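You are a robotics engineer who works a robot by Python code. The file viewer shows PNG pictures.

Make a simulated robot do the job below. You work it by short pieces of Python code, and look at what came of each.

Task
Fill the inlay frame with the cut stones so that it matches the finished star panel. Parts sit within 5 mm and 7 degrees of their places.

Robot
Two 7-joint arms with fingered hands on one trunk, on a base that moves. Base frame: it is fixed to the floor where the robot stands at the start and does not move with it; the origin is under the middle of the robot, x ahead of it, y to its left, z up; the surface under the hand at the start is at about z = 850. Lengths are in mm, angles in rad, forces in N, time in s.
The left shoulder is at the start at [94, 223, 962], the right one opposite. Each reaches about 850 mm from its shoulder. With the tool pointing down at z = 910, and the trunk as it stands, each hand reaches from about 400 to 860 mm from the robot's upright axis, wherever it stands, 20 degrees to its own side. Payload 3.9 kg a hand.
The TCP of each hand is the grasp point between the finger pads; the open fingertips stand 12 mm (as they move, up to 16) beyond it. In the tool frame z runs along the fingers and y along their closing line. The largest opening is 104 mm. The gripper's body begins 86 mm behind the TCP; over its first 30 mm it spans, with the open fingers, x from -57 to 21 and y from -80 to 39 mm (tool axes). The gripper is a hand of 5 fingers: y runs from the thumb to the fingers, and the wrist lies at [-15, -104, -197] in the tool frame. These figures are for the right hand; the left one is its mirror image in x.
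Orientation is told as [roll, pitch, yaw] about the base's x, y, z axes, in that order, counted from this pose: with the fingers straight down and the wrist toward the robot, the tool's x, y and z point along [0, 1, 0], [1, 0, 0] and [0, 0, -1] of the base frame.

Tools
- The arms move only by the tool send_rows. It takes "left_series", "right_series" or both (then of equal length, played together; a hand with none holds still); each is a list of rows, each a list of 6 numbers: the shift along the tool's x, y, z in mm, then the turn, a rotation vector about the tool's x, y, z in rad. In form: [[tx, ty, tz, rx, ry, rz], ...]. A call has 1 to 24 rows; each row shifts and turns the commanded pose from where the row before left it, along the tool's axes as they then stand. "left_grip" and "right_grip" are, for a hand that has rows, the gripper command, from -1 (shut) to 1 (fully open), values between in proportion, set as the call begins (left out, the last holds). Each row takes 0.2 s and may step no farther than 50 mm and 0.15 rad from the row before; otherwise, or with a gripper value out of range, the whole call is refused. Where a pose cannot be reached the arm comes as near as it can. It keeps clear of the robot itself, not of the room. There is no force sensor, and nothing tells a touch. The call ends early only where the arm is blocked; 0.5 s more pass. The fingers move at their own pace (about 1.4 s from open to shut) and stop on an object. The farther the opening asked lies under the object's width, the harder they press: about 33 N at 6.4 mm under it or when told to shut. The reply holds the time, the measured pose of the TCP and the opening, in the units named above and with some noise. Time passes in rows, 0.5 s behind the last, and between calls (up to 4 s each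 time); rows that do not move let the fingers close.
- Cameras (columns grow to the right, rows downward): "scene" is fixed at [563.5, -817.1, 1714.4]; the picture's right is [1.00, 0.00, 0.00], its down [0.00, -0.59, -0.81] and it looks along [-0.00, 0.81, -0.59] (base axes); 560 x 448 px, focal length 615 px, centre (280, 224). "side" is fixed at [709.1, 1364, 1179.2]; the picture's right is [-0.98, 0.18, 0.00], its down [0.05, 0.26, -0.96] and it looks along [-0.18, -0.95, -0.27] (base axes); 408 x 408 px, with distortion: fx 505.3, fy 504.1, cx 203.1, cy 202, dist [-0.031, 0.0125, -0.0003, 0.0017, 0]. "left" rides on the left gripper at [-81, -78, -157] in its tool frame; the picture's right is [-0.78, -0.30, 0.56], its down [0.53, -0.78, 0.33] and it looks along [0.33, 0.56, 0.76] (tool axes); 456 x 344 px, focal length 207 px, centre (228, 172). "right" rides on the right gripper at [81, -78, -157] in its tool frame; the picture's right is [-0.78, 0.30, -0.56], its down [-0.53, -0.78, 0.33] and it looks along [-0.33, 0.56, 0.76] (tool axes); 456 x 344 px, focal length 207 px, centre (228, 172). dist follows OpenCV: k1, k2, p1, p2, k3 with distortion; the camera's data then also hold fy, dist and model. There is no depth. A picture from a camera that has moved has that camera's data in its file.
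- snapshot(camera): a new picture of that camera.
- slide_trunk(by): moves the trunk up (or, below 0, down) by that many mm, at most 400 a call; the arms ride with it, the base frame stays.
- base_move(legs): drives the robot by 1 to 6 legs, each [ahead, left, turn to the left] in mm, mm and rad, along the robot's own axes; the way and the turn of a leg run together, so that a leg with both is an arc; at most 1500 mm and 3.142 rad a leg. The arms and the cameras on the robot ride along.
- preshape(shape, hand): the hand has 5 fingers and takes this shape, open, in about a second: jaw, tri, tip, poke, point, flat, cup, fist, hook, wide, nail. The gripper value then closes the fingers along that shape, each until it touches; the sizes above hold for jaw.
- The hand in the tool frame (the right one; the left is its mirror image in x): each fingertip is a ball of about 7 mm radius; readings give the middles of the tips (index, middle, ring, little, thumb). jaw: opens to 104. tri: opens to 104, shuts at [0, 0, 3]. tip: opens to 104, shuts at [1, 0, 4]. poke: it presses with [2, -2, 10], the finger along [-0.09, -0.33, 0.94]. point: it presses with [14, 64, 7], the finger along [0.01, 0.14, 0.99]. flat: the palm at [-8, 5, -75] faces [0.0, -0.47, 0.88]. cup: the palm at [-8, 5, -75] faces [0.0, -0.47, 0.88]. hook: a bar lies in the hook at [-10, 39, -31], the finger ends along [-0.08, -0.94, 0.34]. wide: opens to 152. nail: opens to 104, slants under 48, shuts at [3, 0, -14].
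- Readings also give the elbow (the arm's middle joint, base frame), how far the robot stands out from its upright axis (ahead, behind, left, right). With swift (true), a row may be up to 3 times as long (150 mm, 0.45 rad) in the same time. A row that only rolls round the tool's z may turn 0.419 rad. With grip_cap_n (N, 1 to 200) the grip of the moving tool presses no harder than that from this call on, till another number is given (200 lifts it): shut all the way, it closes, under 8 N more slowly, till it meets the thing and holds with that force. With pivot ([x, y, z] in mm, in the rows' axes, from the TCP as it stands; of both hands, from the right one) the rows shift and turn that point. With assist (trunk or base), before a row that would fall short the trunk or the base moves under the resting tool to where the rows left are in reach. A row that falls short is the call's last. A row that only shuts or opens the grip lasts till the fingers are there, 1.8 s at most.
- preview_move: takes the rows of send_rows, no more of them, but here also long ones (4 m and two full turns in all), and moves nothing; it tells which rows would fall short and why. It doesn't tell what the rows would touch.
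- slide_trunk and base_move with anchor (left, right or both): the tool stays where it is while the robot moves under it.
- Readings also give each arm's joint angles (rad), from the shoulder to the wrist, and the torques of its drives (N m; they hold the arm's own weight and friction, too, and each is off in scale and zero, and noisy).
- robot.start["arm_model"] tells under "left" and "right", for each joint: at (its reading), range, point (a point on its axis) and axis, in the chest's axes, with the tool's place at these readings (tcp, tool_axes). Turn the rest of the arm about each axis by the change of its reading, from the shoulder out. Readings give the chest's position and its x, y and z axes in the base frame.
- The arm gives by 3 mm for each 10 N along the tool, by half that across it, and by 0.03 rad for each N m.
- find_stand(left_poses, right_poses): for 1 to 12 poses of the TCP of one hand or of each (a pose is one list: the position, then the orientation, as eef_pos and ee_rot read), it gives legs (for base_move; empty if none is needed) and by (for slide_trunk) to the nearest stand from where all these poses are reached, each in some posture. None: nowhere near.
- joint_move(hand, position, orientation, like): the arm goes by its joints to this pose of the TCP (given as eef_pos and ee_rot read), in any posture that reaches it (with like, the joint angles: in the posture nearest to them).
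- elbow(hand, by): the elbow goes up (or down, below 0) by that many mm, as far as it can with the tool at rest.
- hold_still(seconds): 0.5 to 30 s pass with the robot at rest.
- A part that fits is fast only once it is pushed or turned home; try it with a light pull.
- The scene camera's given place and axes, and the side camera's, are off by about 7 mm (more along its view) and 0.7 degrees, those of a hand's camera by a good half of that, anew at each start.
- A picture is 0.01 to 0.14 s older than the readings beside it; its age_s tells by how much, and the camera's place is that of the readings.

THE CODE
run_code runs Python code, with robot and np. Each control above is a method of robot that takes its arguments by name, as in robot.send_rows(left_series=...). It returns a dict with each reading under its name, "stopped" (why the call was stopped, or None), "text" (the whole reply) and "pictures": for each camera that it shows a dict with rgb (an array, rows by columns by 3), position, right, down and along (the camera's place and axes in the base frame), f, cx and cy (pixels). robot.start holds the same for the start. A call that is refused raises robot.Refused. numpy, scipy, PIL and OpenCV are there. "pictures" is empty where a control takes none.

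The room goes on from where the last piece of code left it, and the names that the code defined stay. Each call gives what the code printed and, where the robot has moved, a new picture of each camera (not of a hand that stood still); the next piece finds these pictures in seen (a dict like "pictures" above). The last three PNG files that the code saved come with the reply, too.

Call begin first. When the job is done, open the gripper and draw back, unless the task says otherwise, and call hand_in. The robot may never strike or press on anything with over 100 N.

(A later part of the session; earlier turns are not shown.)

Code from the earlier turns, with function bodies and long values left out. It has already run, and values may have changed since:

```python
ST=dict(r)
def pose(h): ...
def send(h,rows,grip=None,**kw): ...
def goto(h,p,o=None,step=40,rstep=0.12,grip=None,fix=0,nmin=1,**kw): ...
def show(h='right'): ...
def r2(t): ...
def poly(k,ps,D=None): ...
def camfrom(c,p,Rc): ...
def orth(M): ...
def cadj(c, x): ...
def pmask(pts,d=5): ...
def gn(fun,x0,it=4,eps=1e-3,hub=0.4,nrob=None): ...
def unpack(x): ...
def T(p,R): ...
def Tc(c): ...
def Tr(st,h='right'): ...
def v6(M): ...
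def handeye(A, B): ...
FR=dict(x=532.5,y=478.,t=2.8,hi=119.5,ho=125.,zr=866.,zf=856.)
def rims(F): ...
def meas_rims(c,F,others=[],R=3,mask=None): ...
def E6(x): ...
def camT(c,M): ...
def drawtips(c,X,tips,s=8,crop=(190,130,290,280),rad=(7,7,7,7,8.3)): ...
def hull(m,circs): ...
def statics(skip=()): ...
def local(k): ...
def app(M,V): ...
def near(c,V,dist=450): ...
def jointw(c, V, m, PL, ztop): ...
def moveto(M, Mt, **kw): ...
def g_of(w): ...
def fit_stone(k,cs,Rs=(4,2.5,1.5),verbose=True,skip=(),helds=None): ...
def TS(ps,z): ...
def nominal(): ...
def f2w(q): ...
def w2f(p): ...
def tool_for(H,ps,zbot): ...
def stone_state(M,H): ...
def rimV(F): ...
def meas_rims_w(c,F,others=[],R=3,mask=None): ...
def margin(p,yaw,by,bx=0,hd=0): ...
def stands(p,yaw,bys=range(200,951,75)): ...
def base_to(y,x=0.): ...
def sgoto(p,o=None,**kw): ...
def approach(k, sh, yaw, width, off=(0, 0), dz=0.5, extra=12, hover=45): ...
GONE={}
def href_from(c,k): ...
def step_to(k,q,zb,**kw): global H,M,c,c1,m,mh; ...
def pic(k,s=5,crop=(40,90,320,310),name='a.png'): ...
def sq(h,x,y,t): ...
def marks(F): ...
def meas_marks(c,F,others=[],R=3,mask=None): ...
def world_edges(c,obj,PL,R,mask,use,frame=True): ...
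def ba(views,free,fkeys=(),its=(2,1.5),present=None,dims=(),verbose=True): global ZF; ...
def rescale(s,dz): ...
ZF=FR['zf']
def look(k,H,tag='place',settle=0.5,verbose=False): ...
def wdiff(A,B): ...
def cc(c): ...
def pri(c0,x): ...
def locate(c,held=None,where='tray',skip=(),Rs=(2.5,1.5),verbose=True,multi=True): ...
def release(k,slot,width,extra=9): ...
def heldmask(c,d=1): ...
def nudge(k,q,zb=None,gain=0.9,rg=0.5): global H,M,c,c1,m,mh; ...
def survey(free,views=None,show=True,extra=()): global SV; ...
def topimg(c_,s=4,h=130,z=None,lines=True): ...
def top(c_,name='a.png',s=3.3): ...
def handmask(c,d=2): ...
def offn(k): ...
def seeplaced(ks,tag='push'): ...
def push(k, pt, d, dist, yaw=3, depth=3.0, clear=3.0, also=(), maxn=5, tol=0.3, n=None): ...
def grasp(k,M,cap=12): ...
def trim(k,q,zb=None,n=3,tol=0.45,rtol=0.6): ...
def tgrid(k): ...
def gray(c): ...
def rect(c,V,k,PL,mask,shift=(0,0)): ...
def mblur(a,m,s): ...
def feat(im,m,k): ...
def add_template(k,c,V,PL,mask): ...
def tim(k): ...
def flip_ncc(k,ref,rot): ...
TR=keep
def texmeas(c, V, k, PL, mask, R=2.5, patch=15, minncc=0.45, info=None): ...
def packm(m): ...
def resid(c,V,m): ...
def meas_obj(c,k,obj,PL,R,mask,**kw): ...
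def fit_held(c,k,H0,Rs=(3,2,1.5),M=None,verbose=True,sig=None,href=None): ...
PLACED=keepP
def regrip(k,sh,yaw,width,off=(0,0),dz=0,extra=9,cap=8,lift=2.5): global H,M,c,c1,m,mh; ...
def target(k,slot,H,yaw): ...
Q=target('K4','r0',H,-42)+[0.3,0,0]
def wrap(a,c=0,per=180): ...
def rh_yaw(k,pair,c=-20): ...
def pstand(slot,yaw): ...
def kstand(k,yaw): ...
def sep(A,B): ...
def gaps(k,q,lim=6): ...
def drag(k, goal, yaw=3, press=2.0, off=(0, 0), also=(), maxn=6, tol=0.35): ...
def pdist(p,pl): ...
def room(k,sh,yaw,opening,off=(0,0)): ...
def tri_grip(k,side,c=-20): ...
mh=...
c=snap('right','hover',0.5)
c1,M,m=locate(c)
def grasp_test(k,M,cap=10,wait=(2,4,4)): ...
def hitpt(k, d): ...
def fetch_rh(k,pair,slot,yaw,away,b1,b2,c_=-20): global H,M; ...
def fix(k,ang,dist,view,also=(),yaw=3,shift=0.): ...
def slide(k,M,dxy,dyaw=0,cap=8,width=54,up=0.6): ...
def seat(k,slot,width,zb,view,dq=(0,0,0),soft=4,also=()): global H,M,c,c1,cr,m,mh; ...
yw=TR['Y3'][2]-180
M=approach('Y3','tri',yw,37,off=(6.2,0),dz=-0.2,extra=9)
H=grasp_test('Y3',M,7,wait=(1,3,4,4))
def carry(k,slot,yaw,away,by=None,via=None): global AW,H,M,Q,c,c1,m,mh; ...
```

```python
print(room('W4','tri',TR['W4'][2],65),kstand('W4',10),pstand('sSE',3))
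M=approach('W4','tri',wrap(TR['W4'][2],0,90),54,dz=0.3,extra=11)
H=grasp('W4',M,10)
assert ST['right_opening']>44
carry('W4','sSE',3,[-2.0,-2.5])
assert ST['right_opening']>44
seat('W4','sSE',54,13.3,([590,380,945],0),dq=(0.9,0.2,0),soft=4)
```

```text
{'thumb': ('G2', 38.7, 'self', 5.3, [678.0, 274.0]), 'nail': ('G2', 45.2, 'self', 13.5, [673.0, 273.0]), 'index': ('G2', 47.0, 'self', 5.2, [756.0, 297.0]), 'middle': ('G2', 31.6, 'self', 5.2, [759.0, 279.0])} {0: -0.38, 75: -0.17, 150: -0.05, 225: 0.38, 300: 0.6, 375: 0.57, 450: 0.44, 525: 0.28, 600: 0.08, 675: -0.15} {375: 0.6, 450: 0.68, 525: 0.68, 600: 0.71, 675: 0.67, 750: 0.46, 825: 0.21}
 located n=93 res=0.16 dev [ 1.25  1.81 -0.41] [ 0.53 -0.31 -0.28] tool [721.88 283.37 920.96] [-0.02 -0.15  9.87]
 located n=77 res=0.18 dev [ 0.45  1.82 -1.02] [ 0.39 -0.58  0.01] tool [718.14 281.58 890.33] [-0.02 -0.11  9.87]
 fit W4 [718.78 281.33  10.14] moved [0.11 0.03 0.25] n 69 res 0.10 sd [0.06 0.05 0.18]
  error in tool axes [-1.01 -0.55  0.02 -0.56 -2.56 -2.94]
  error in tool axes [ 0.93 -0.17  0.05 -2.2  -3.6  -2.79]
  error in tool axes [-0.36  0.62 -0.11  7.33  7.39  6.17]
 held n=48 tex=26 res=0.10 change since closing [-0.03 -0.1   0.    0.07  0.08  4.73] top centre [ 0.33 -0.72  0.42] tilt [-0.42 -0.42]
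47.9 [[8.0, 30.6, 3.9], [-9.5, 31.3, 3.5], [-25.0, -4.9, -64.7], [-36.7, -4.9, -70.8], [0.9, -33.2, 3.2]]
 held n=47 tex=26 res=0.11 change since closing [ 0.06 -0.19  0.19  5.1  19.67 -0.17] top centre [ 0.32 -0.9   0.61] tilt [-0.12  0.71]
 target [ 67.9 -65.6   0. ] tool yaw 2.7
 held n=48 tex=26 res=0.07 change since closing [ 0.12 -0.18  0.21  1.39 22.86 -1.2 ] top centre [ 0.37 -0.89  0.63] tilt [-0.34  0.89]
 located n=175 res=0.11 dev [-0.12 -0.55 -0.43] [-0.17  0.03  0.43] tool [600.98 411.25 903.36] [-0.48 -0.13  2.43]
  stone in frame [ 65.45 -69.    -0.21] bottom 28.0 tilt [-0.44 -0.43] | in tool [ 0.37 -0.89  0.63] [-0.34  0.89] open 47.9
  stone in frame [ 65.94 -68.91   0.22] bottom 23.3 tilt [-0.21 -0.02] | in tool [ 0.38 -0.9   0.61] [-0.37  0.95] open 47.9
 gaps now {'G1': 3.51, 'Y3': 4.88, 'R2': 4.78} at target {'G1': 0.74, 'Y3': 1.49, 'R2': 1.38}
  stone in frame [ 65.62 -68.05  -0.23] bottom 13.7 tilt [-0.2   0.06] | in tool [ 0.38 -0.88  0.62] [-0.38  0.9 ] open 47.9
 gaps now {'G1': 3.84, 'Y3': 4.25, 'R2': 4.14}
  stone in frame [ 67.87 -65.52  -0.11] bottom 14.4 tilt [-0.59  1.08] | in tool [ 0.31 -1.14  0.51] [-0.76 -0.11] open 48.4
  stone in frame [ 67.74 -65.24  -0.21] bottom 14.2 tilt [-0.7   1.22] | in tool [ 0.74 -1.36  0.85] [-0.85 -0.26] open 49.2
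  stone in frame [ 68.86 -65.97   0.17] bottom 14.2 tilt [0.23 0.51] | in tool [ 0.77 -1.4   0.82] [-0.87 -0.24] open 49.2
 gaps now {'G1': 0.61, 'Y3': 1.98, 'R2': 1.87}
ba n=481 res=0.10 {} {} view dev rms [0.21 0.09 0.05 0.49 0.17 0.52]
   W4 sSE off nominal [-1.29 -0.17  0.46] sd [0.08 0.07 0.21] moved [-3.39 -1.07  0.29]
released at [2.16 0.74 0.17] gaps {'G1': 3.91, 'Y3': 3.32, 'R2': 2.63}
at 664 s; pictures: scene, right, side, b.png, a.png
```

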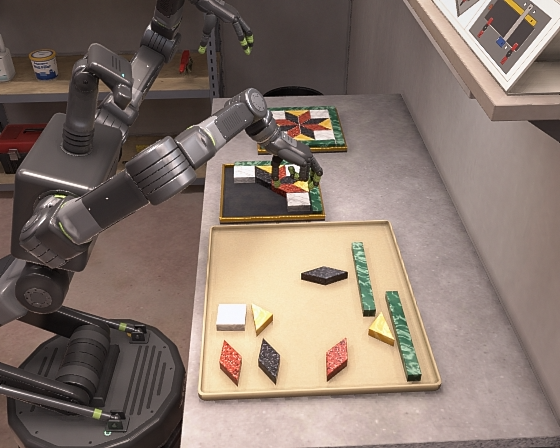

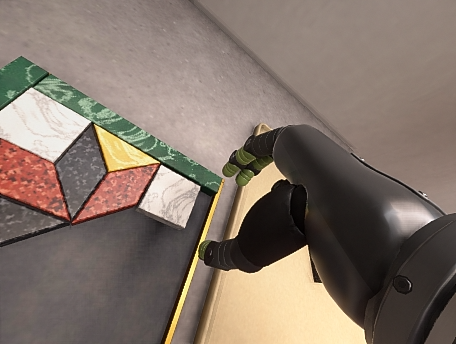

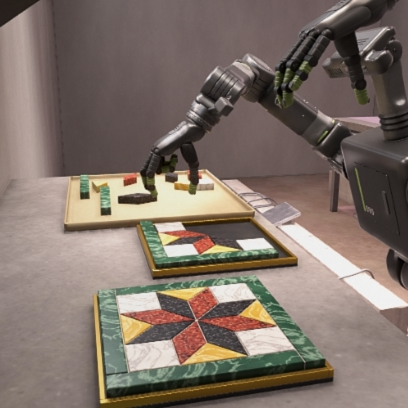

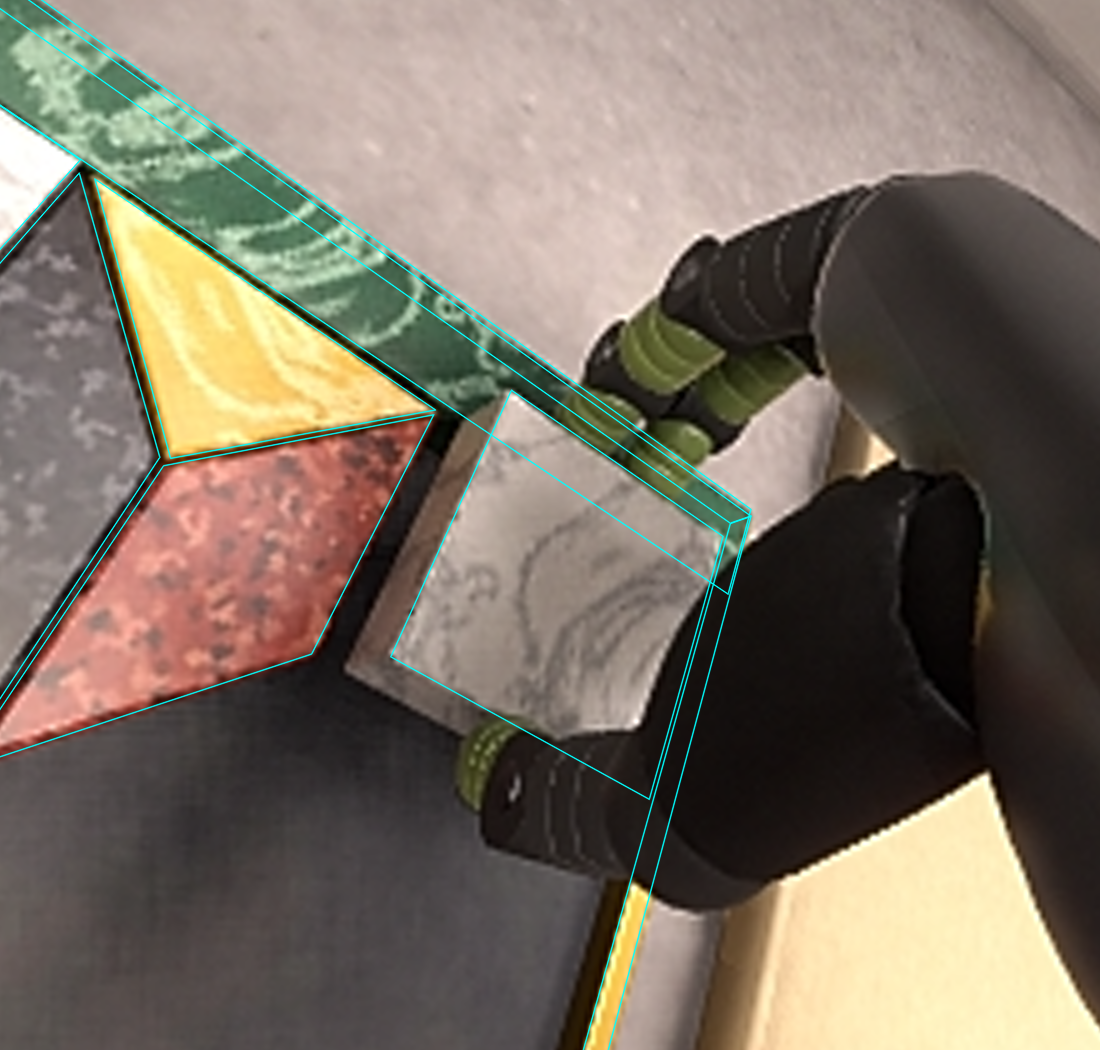

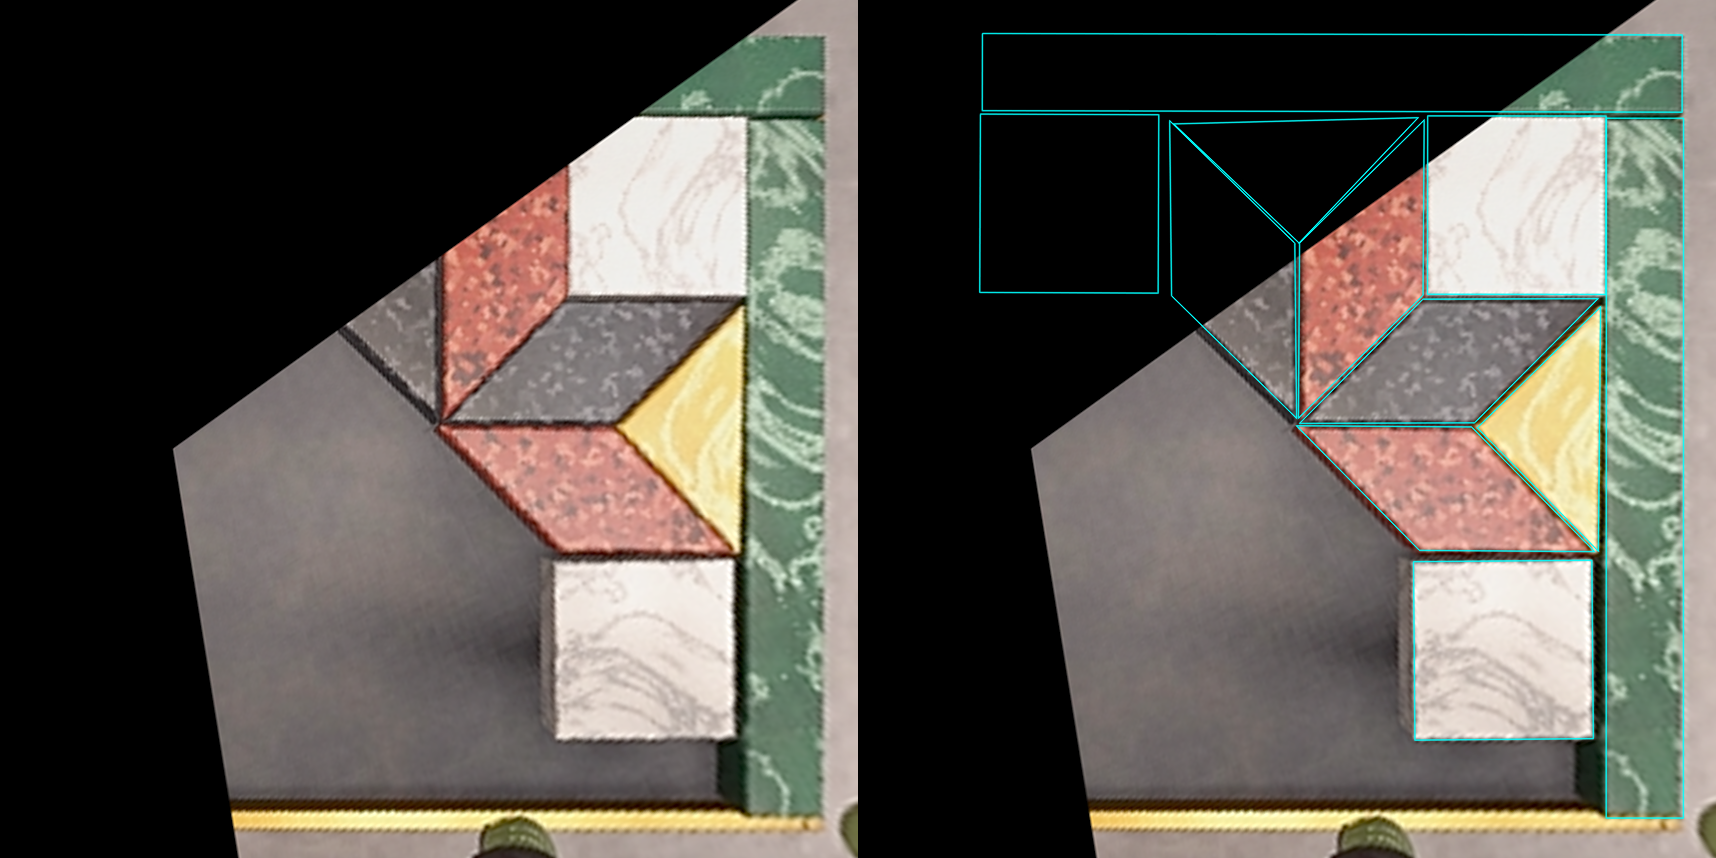

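```python
def fix(k,ang,dist,view=None,also=(),yaw=3,shift=0.,tol=1.0):
    d=r2(ang)@[1,0]; pt,n=hitpt(k,d); pt=pt+shift*np.array([-n[1],n[0]])
    fc=pt-n*7.3-d*3; print(' finger room',{m_:round(pdist(fc,poly(m_[0],w2f(v)))-7.3,1) for m_,v in PLACED.items() if m_!=k and pdist(fc,poly(m_[0],w2f(v)))<20},'rim',round(FR['hi']-np.abs(fc).max()-7.3,1))
    push(k,pt,d,dist,yaw=yaw,n=n,depth=2.0,tol=tol)
    if view: survey([k]+list(also),[view]); print(gaps(k,w2f(PLACED[k])))
fix('W4',0,2.6)
fix('W4',90,1.5,([590,380,945],0),also=('R2',),tol=0.7)
```

```text
finger room {} rim 45.5
   {'W4': array([-1.23, -0.31,  0.36])}
   {'W4': array([-1.17, -0.33,  0.26])}
   finger error [ 0.25 -0.78 -0.49]
   {'W4': array([ 2.02, -0.48,  0.63])}
   moved 3.24 finger 1.58
 finger room {} rim 7.9
   {'W4': array([ 2.13, -0.26,  0.65])}
   {'W4': array([ 2.02, -0.29,  0.56])}
   finger error [0.66 0.71 0.14]
   {'W4': array([ 2.08, -0.27,  0.59])}
   moved -0.01 finger 0.22
   {'W4': array([2.04, 0.74, 0.58])}
   moved 1.00 finger 1.43
ba n=431 res=0.10 {} {} view dev rms [0.12 0.27 0.86 0.23 0.35 0.46]
   W4 sSE off nominal [1.89 1.13 0.48] sd [0.08 0.07 0.19] moved [-0.17  0.39 -0.09]
   R2 r7 off nominal [ 0.74  1.62 -0.53] sd [0.08 0.07 0.19] moved [ 0.03  0.02 -0.14]
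{'G1': 0.73, 'Y3': 1.44, 'R2': 1.25}
at 685 s; pictures: scene, right, side, a.png
```

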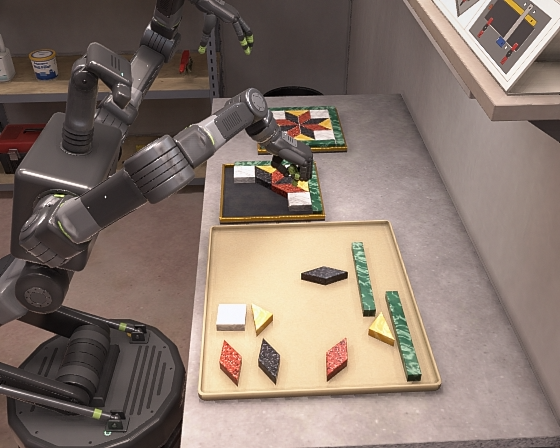

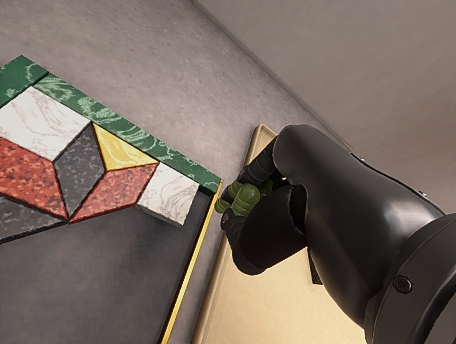

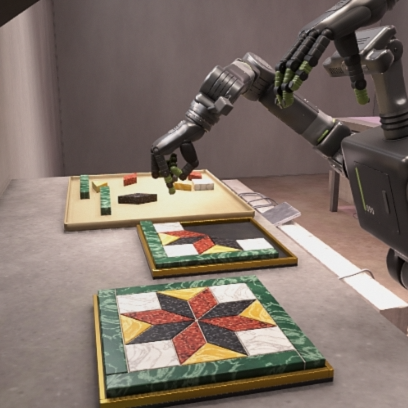

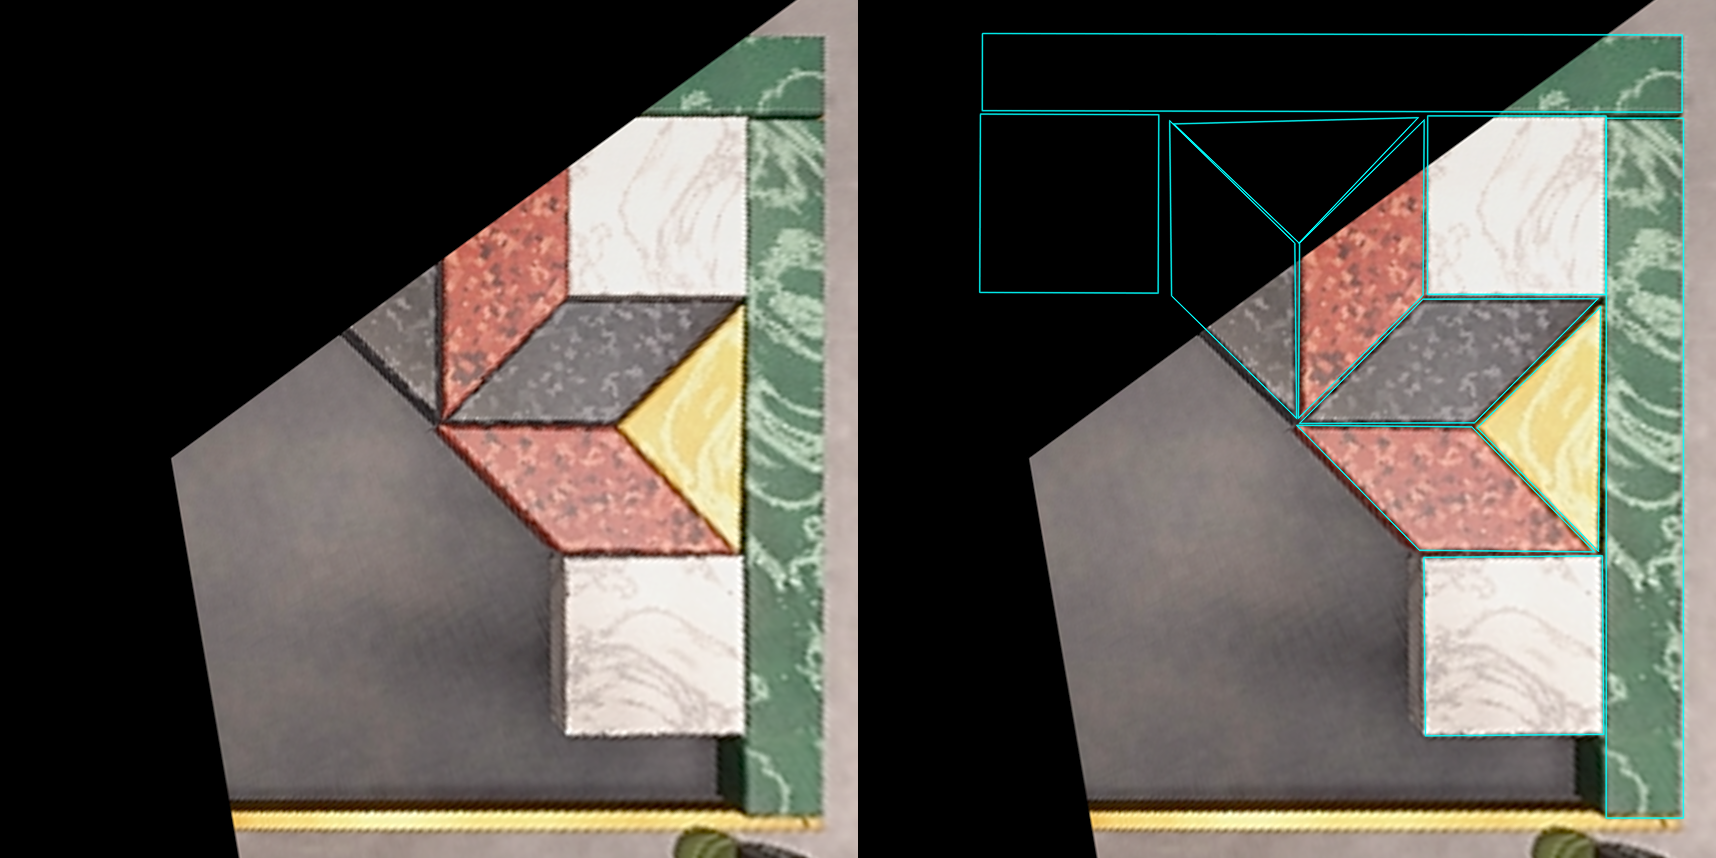

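```python
print(pstand('r6',3))
fetch_rh('K3','A','r6',3,[-2.5,-1.0],340,340); show()
assert ST['right_opening']>28
seat('K3','r6',37.5,13.0,([560,380,945],0),dq=(0.7,0.0,0),soft=3)
```

```text
{375: 0.58, 450: 0.63, 525: 0.58, 600: 0.52, 675: 0.52, 750: 0.57, 825: 0.32}
 base [-4.0, 335.9, -0.002]
 located n=297 res=0.18 dev [ 0.7  -0.48 -0.38] [ 0.24 -0.05 -0.36] tool [536.59 -87.78 918.51] [-0.05  0.05 -8.05]
 located n=267 res=0.18 dev [-0.26 -0.94  0.22] [ 0.48 -0.27 -0.16] tool [537.44 -84.8  889.49] [-0.07  0.06 -8.04]
 fit K3 [537.15 -86.48 104.19] moved [ 0.26 -0.17 -0.11] n 64 res 0.10 sd [0.06 0.07 0.17]
  error in tool axes [-0.63  0.26  0.11  0.51  0.21  4.63]
  error in tool axes [-0.02  0.1  -0.7   1.57 -0.06 -3.95]
  error in tool axes [-0.39 -0.78  0.65 -4.92  0.78  4.15]
 held n=32 tex=16 res=0.14 change since closing [-0.38 -1.19 -0.    0.02 -0.05 11.95] top centre [ 0.01 -0.4  -0.45] tilt [ 0.28 -0.05]
32.8 [[0.2, 21.5, 4.2], [-9.0, -2.2, -58.8], [-24.7, -3.9, -64.8], [-37.9, -4.9, -71.0], [-1.3, -25.1, 2.5]]
 held n=31 tex=14 res=0.12 change since closing [ -0.3   -0.09  -0.15   2.7  -13.52 -12.84] top centre [-0.25 -0.48 -0.6 ] tilt [ 0.43 -0.82]
 target [ 20.74 -46.07 112.5 ] tool yaw 2.5
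 held n=31 tex=14 res=0.06 change since closing [ -0.35   0.04  -0.18  -2.9  -10.57 -18.92] top centre [-0.31 -0.37 -0.63] tilt [ 0.11 -0.65]
 located n=266 res=0.13 dev [ 0.04  0.91 -0.48] [-0.03 -0.4   0.12] tool [551.86 430.18 903.76] [0.7  0.05 2.55]
  stone in frame [ 17.82 -48.4  112.9 ] bottom 29.6 tilt [ 0.16 -0.04] | in tool [-0.31 -0.37 -0.63] [ 0.11 -0.65] open 32.8
  stone in frame [ 18.32 -47.02 112.49] bottom 24.0 tilt [-0.34  0.24] | in tool [-0.32 -0.38 -0.68] [ 0.06 -0.87] open 32.8
{'K4': 5.42, 'K2': 5.91, 'R2': 3.91, 'W4': 4.26}
right [551.8, 431.6, 898.2] [ 0.52 -0.4   2.06] open 32.8 q [2.402, 0.065, -1.758, 1.559, -1.693, 1.342, -1.648] t 712.4
 gaps now {'K4': 5.42, 'K2': 5.91, 'R2': 3.91, 'W4': 4.26} at target {'K4': 2.63, 'R1': 3.43, 'K2': 3.05, 'R2': 1.03, 'W4': 1.14}
  stone in frame [ 18.19 -47.   112.36] bottom 13.6 tilt [ 0.29 -0.47] | in tool [-0.31 -0.39 -0.62] [ 0.11 -0.66] open 32.8
 gaps now {'K4': 5.4, 'K2': 5.89, 'R2': 4.02, 'W4': 4.38}
  stone in frame [ 21.27 -45.4  112.68] bottom 13.9 tilt [0.5  0.09] | in tool [-0.04 -0.26 -0.59] [ 0.4 -0.6] open 30.3
  stone in frame [ 20.49 -44.96 112.03] bottom 13.8 tilt [ 0.42 -0.06] | in tool [ 0.02 -0.83 -0.25] [ 0.34 -0.47] open 29.9
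  stone in frame [ 21.98 -46.17 113.17] bottom 13.3 tilt [-0.12  0.24] | in tool [ 0.2  -0.62 -0.31] [ 0.31 -0.68] open 32.4
 gaps now {'K4': 2.95, 'R1': 3.68, 'K2': 3.27, 'R2': 0.65, 'W4': 0.51}
ba n=565 res=0.10 {} {} view dev rms [0.1  0.05 0.67 0.5  0.36 0.16]
   K3 r6 off nominal [ 0.4   1.45 -2.39] sd [0.08 0.08 0.21] moved [-2.06  0.35 -3.06]
released at [2.45 1.   0.67] gaps {'K4': 1.53, 'R1': 2.29, 'K2': 1.99, 'R2': 0.46, 'W4': 2.33}
at 724 s; pictures: scene, right, left, side, b.png, a.png
```

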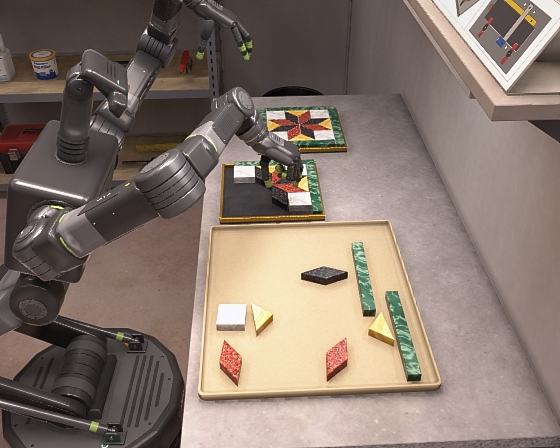

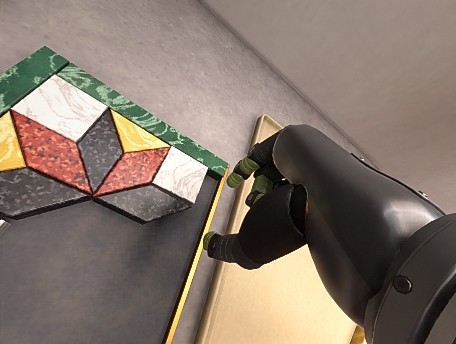

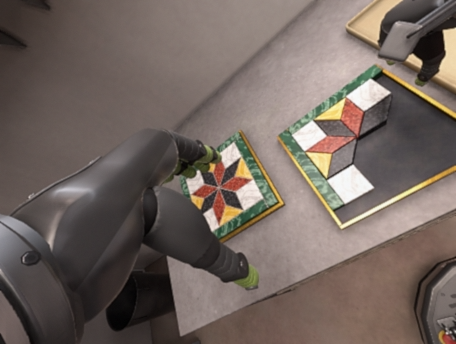

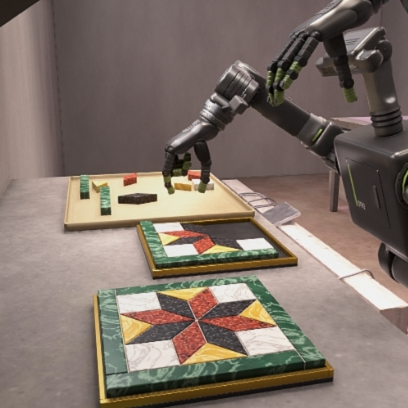

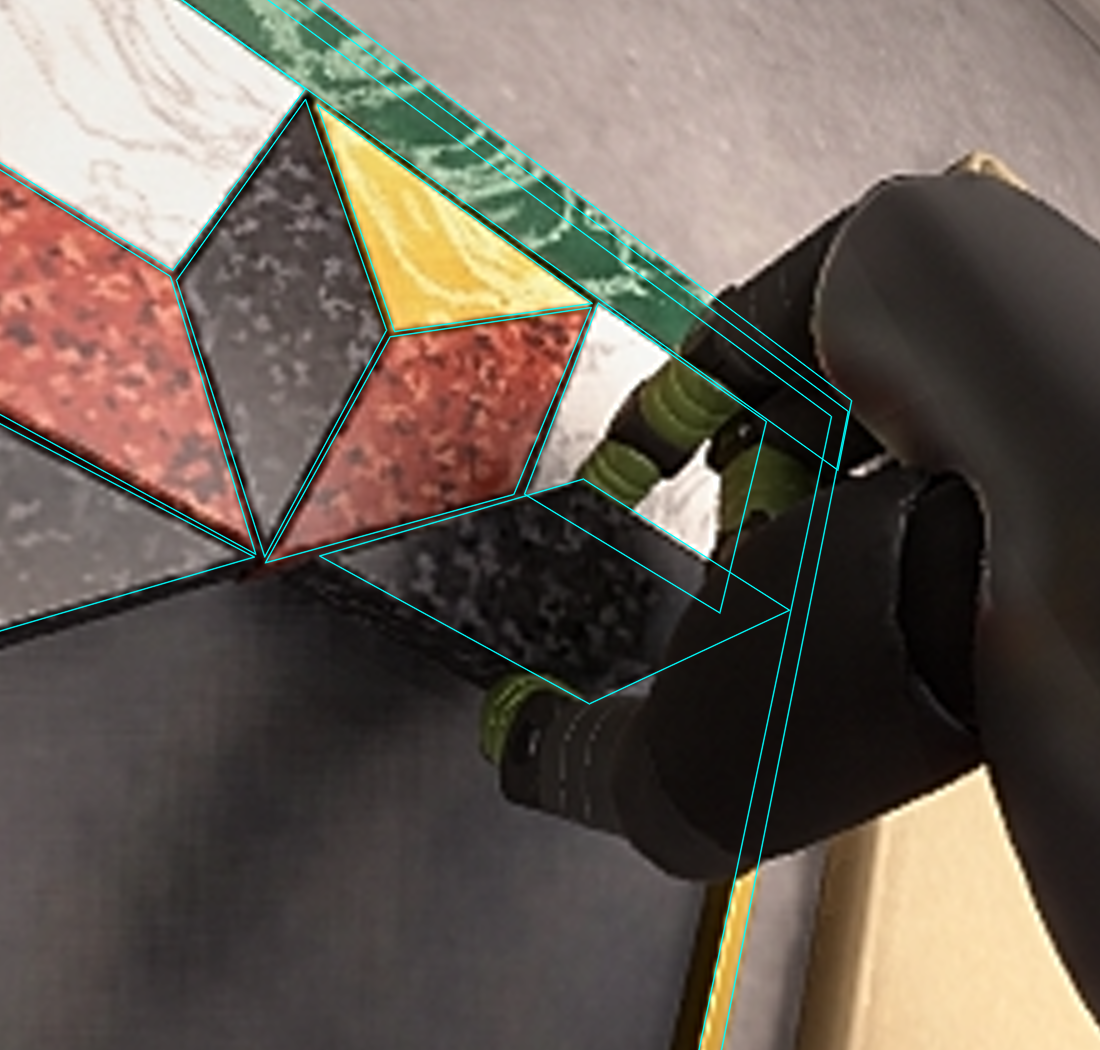

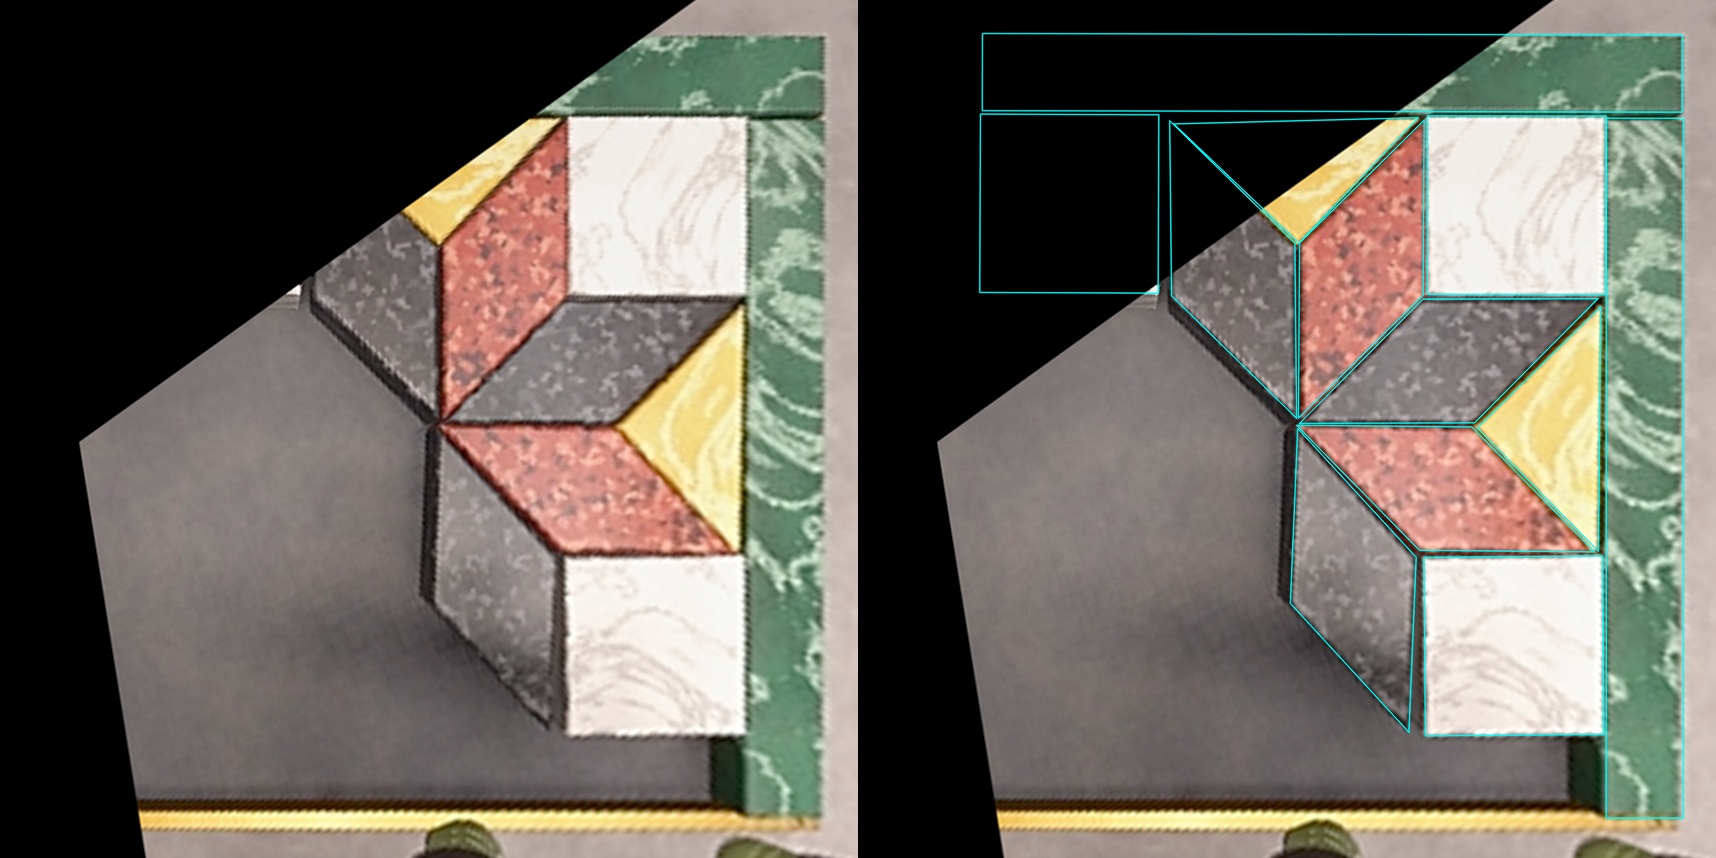

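```python
def facept(k,ang,t):
    # point at fraction t along the face whose inward normal is nearest to ang
    pl=poly(k[0],w2f(PLACED[k])); best=None
    for i in range(len(pl)):
        e=pl[(i+1)%len(pl)]-pl[i]; n=np.array([-e[1],e[0]])/np.linalg.norm(e); s=n@(r2(ang)@[1,0])
        if best is None or s>best[0]: best=(s,pl[i]+t*e,n)
    return best[1],best[2]
pt,n=facept('K3',45,0.4); print(pt,n)
push('K3',pt,r2(25)@[1,0],1.1,yaw=3,n=n,depth=2.0,tol=0.45)
survey(['K3','R2'],[([560,380,945],0)]); print(gaps('K3',w2f(PLACED['K3'])))
```

```text
[ 15.24 -68.32] [0.74 0.68]
   {'K3': array([ 0.48,  1.38, -2.37])}
   {'K3': array([ 0.51,  1.35, -2.41])}
   finger error [ 0.21  1.2  -0.16]
   {'K3': array([ 1.62,  2.33, -0.69])}
   moved 1.43 finger 0.12
ba n=555 res=0.11 {} {} view dev rms [0.   0.   0.02 0.51 0.09 0.91]
   K3 r6 off nominal [ 1.64  2.45 -0.83] sd [0.08 0.08 0.24] moved [ 0.02  0.12 -0.13]
   R2 r7 off nominal [ 0.78  1.66 -0.83] sd [0.08 0.08 0.23] moved [ 0.04  0.03 -0.3 ]
{'K4': 1.12, 'R1': 1.98, 'K2': 1.62, 'R2': 0.38, 'W4': 1.31}
at 736 s; pictures: scene, right, side, a.png
```

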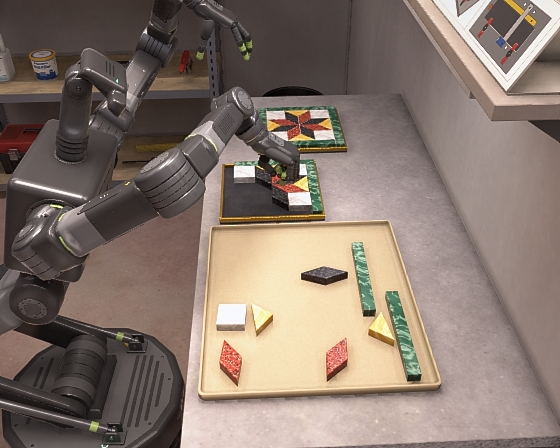

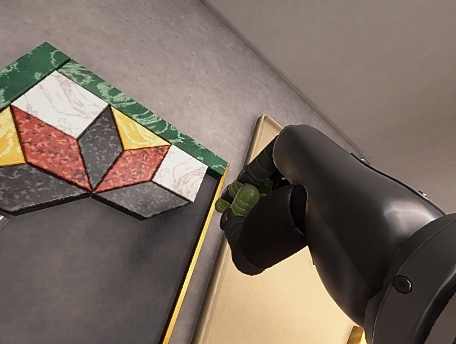

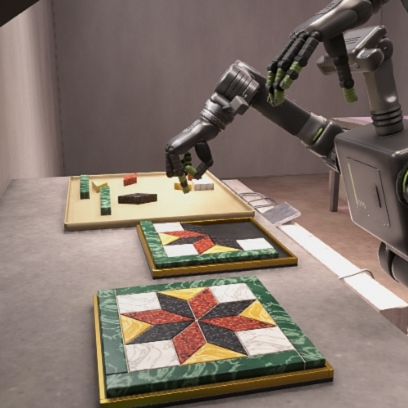

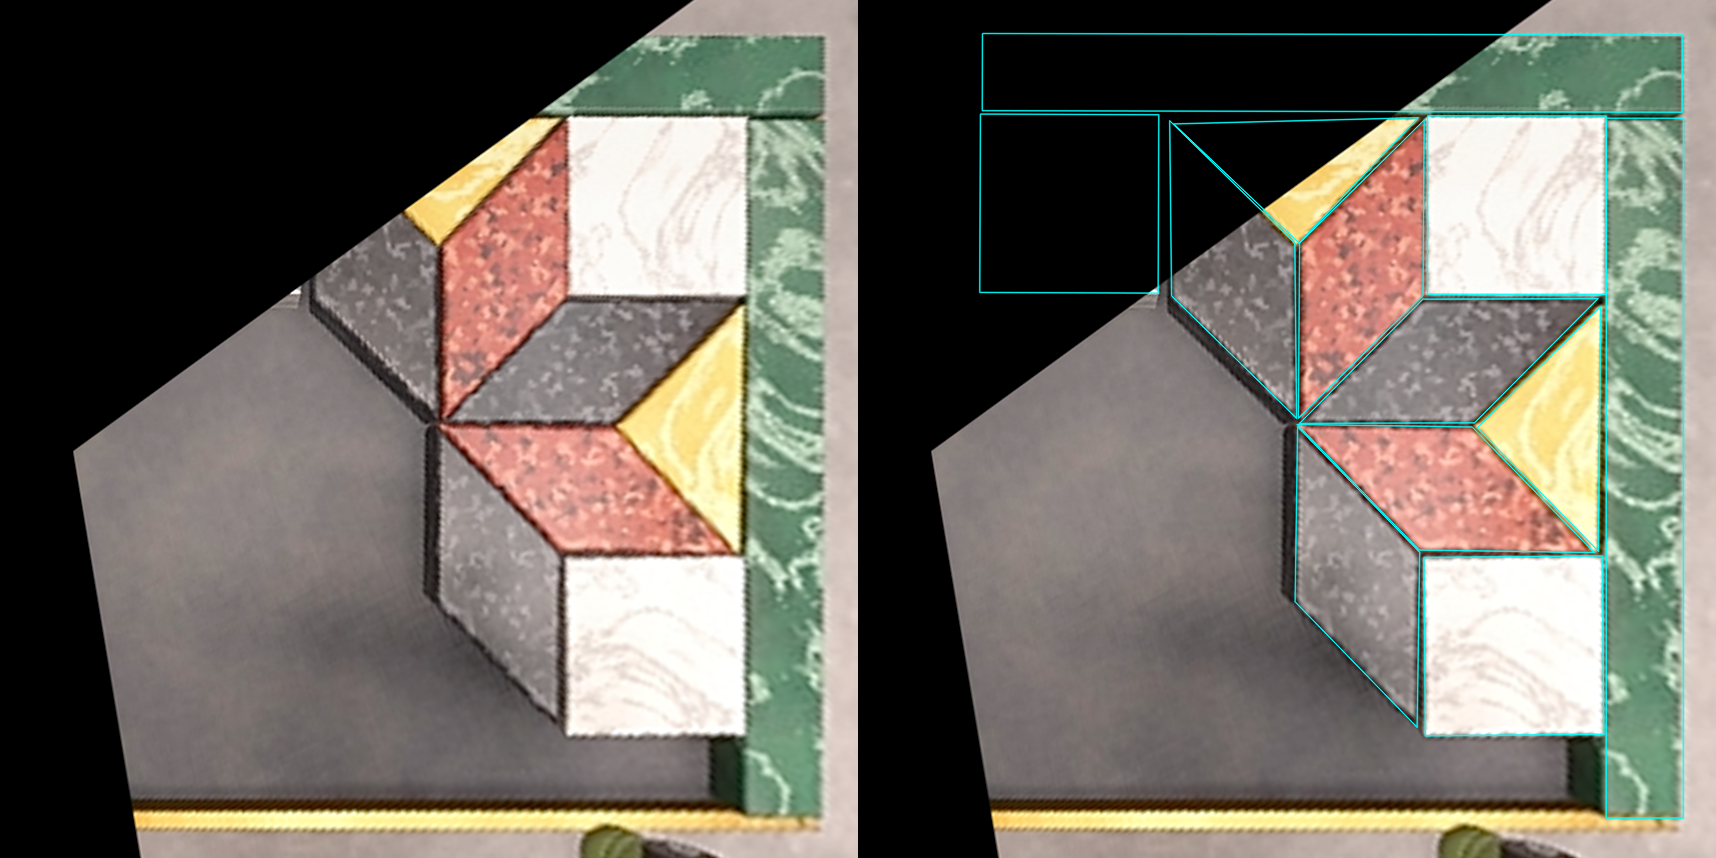

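```python
fetch_rh('R4','A','r3',48,[-1.3,-2.5],335,420); show()
assert ST['right_opening']>28
seat('R4','r3',37.5,13.0,([520,420,945],0),dq=(0.6,0.6,0),soft=3)
```

```text
located n=170 res=0.15 dev [-0.65 -1.26 -0.24] [ 0.03 -0.01  0.14] tool [467.98 -89.31 920.46] [ 0.16 -0.   -5.32]
 located n=171 res=0.18 dev [ 0.03 -0.67 -0.32] [ 0.03 -0.1   0.05] tool [467.92 -88.62 889.7 ] [ 0.14  0.07 -4.76]
 fit R4 [467.71 -89.62 107.48] moved [0.31 0.01 0.09] n 65 res 0.10 sd [0.07 0.08 0.18]
  error in tool axes [-0.47 -0.05 -0.3   3.05  1.66  4.57]
 held n=33 tex=16 res=0.10 change since closing [-0.21 -0.01 -0.    0.04  0.01  9.19] top centre [0.26 0.04 0.5 ] tilt [-0.17 -0.1 ]
32.2 [[-0.4, 23.2, 3.3], [-8.8, -1.4, -57.3], [-24.7, -4.6, -64.5], [-37.5, -6.8, -70.0], [0.3, -25.3, 3.6]]
 held n=32 tex=16 res=0.09 change since closing [ -0.3   -0.03  -0.09   4.63  -1.79 -12.82] top centre [-0.03  0.02  0.41] tilt [ 0.09 -0.2 ]
 target [-45.97  20.64 157.5 ] tool yaw 47.3
 base [1.9, 427.8, 0.004]
 held n=33 tex=16 res=0.05 change since closing [ 0.01 -0.16  0.08 -4.29  0.11 -0.69] top centre [ 0.27 -0.14  0.57] tilt [-0.42 -0.09]
 located n=192 res=0.14 dev [-0.34  0.21 -0.68] [ 0.13 -0.24 -0.12] tool [484.75 495.27 904.55] [ 0.23 -0.32 47.13]
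  stone in frame [-45.96  20.3  156.61] bottom 29.2 tilt [-0.4  -0.64] | in tool [ 0.27 -0.14  0.57] [-0.42 -0.09] open 31.0
  stone in frame [-47.53  18.77 157.68] bottom 23.4 tilt [0.3  0.27] | in tool [ 0.3  -0.15  0.57] [-0.48  0.11] open 30.9
{'K4': 5.31, 'K2': 5.4, 'W3': 3.78, 'R2': 4.63, 'K3': 5.25}
right [481.9, 492.6, 899.6] [-0.06  0.86 48.01] open 30.9 q [2.281, 0.354, -1.587, 1.859, -1.588, 1.098, -2.377] t 760.8
 gaps now {'K4': 5.31, 'K2': 5.4, 'W3': 3.78, 'R2': 4.63, 'K3': 5.25} at target {'K4': 3.1, 'R1': 3.4, 'K2': 2.11, 'W3': 1.33, 'R2': 1.5, 'K3': 3.18}
  stone in frame [-46.82  18.29 158.56] bottom 14.5 tilt [-0.35  0.15] | in tool [-0.03 -0.09  0.51] [-0.38 -0.24] open 31.2
 gaps now {'K4': 4.43, 'R1': 5.34, 'K2': 4.94, 'W3': 4.14, 'R2': 3.77, 'K3': 4.27}
  stone in frame [-45.03  20.16 158.11] bottom 12.6 tilt [-0.34  0.12] | in tool [-0.05 -0.19  0.54] [-0.38 -0.23] open 31.2
  stone in frame [-45.45  20.08 157.92] bottom 12.5 tilt [-0.04 -0.08] | in tool [ 0.05 -0.51  0.74] [-0.33  0.13] open 33.1
  stone in frame [-45.58  20.69 157.29] bottom 12.5 tilt [-0.06 -0.07] | in tool [ 0.04 -0.64  0.75] [-0.34  0.07] open 33.2
 gaps now {'K4': 2.91, 'R1': 3.79, 'K2': 2.63, 'W3': 1.91, 'R2': 2.2, 'K3': 3.45}
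ba n=605 res=0.10 {} {} view dev rms [0.55 0.19 0.08 0.48 0.53 0.25]
   R4 r3 off nominal [-0.44  0.09 -2.45] sd [0.08 0.08 0.21] moved [-1.97 -1.15 -2.25]
released at [ 1.59  1.15 -0.21] gaps {'K2': 4.55, 'W3': 1.21}
at 773 s; pictures: scene, right, left, side, b.png, a.png
```

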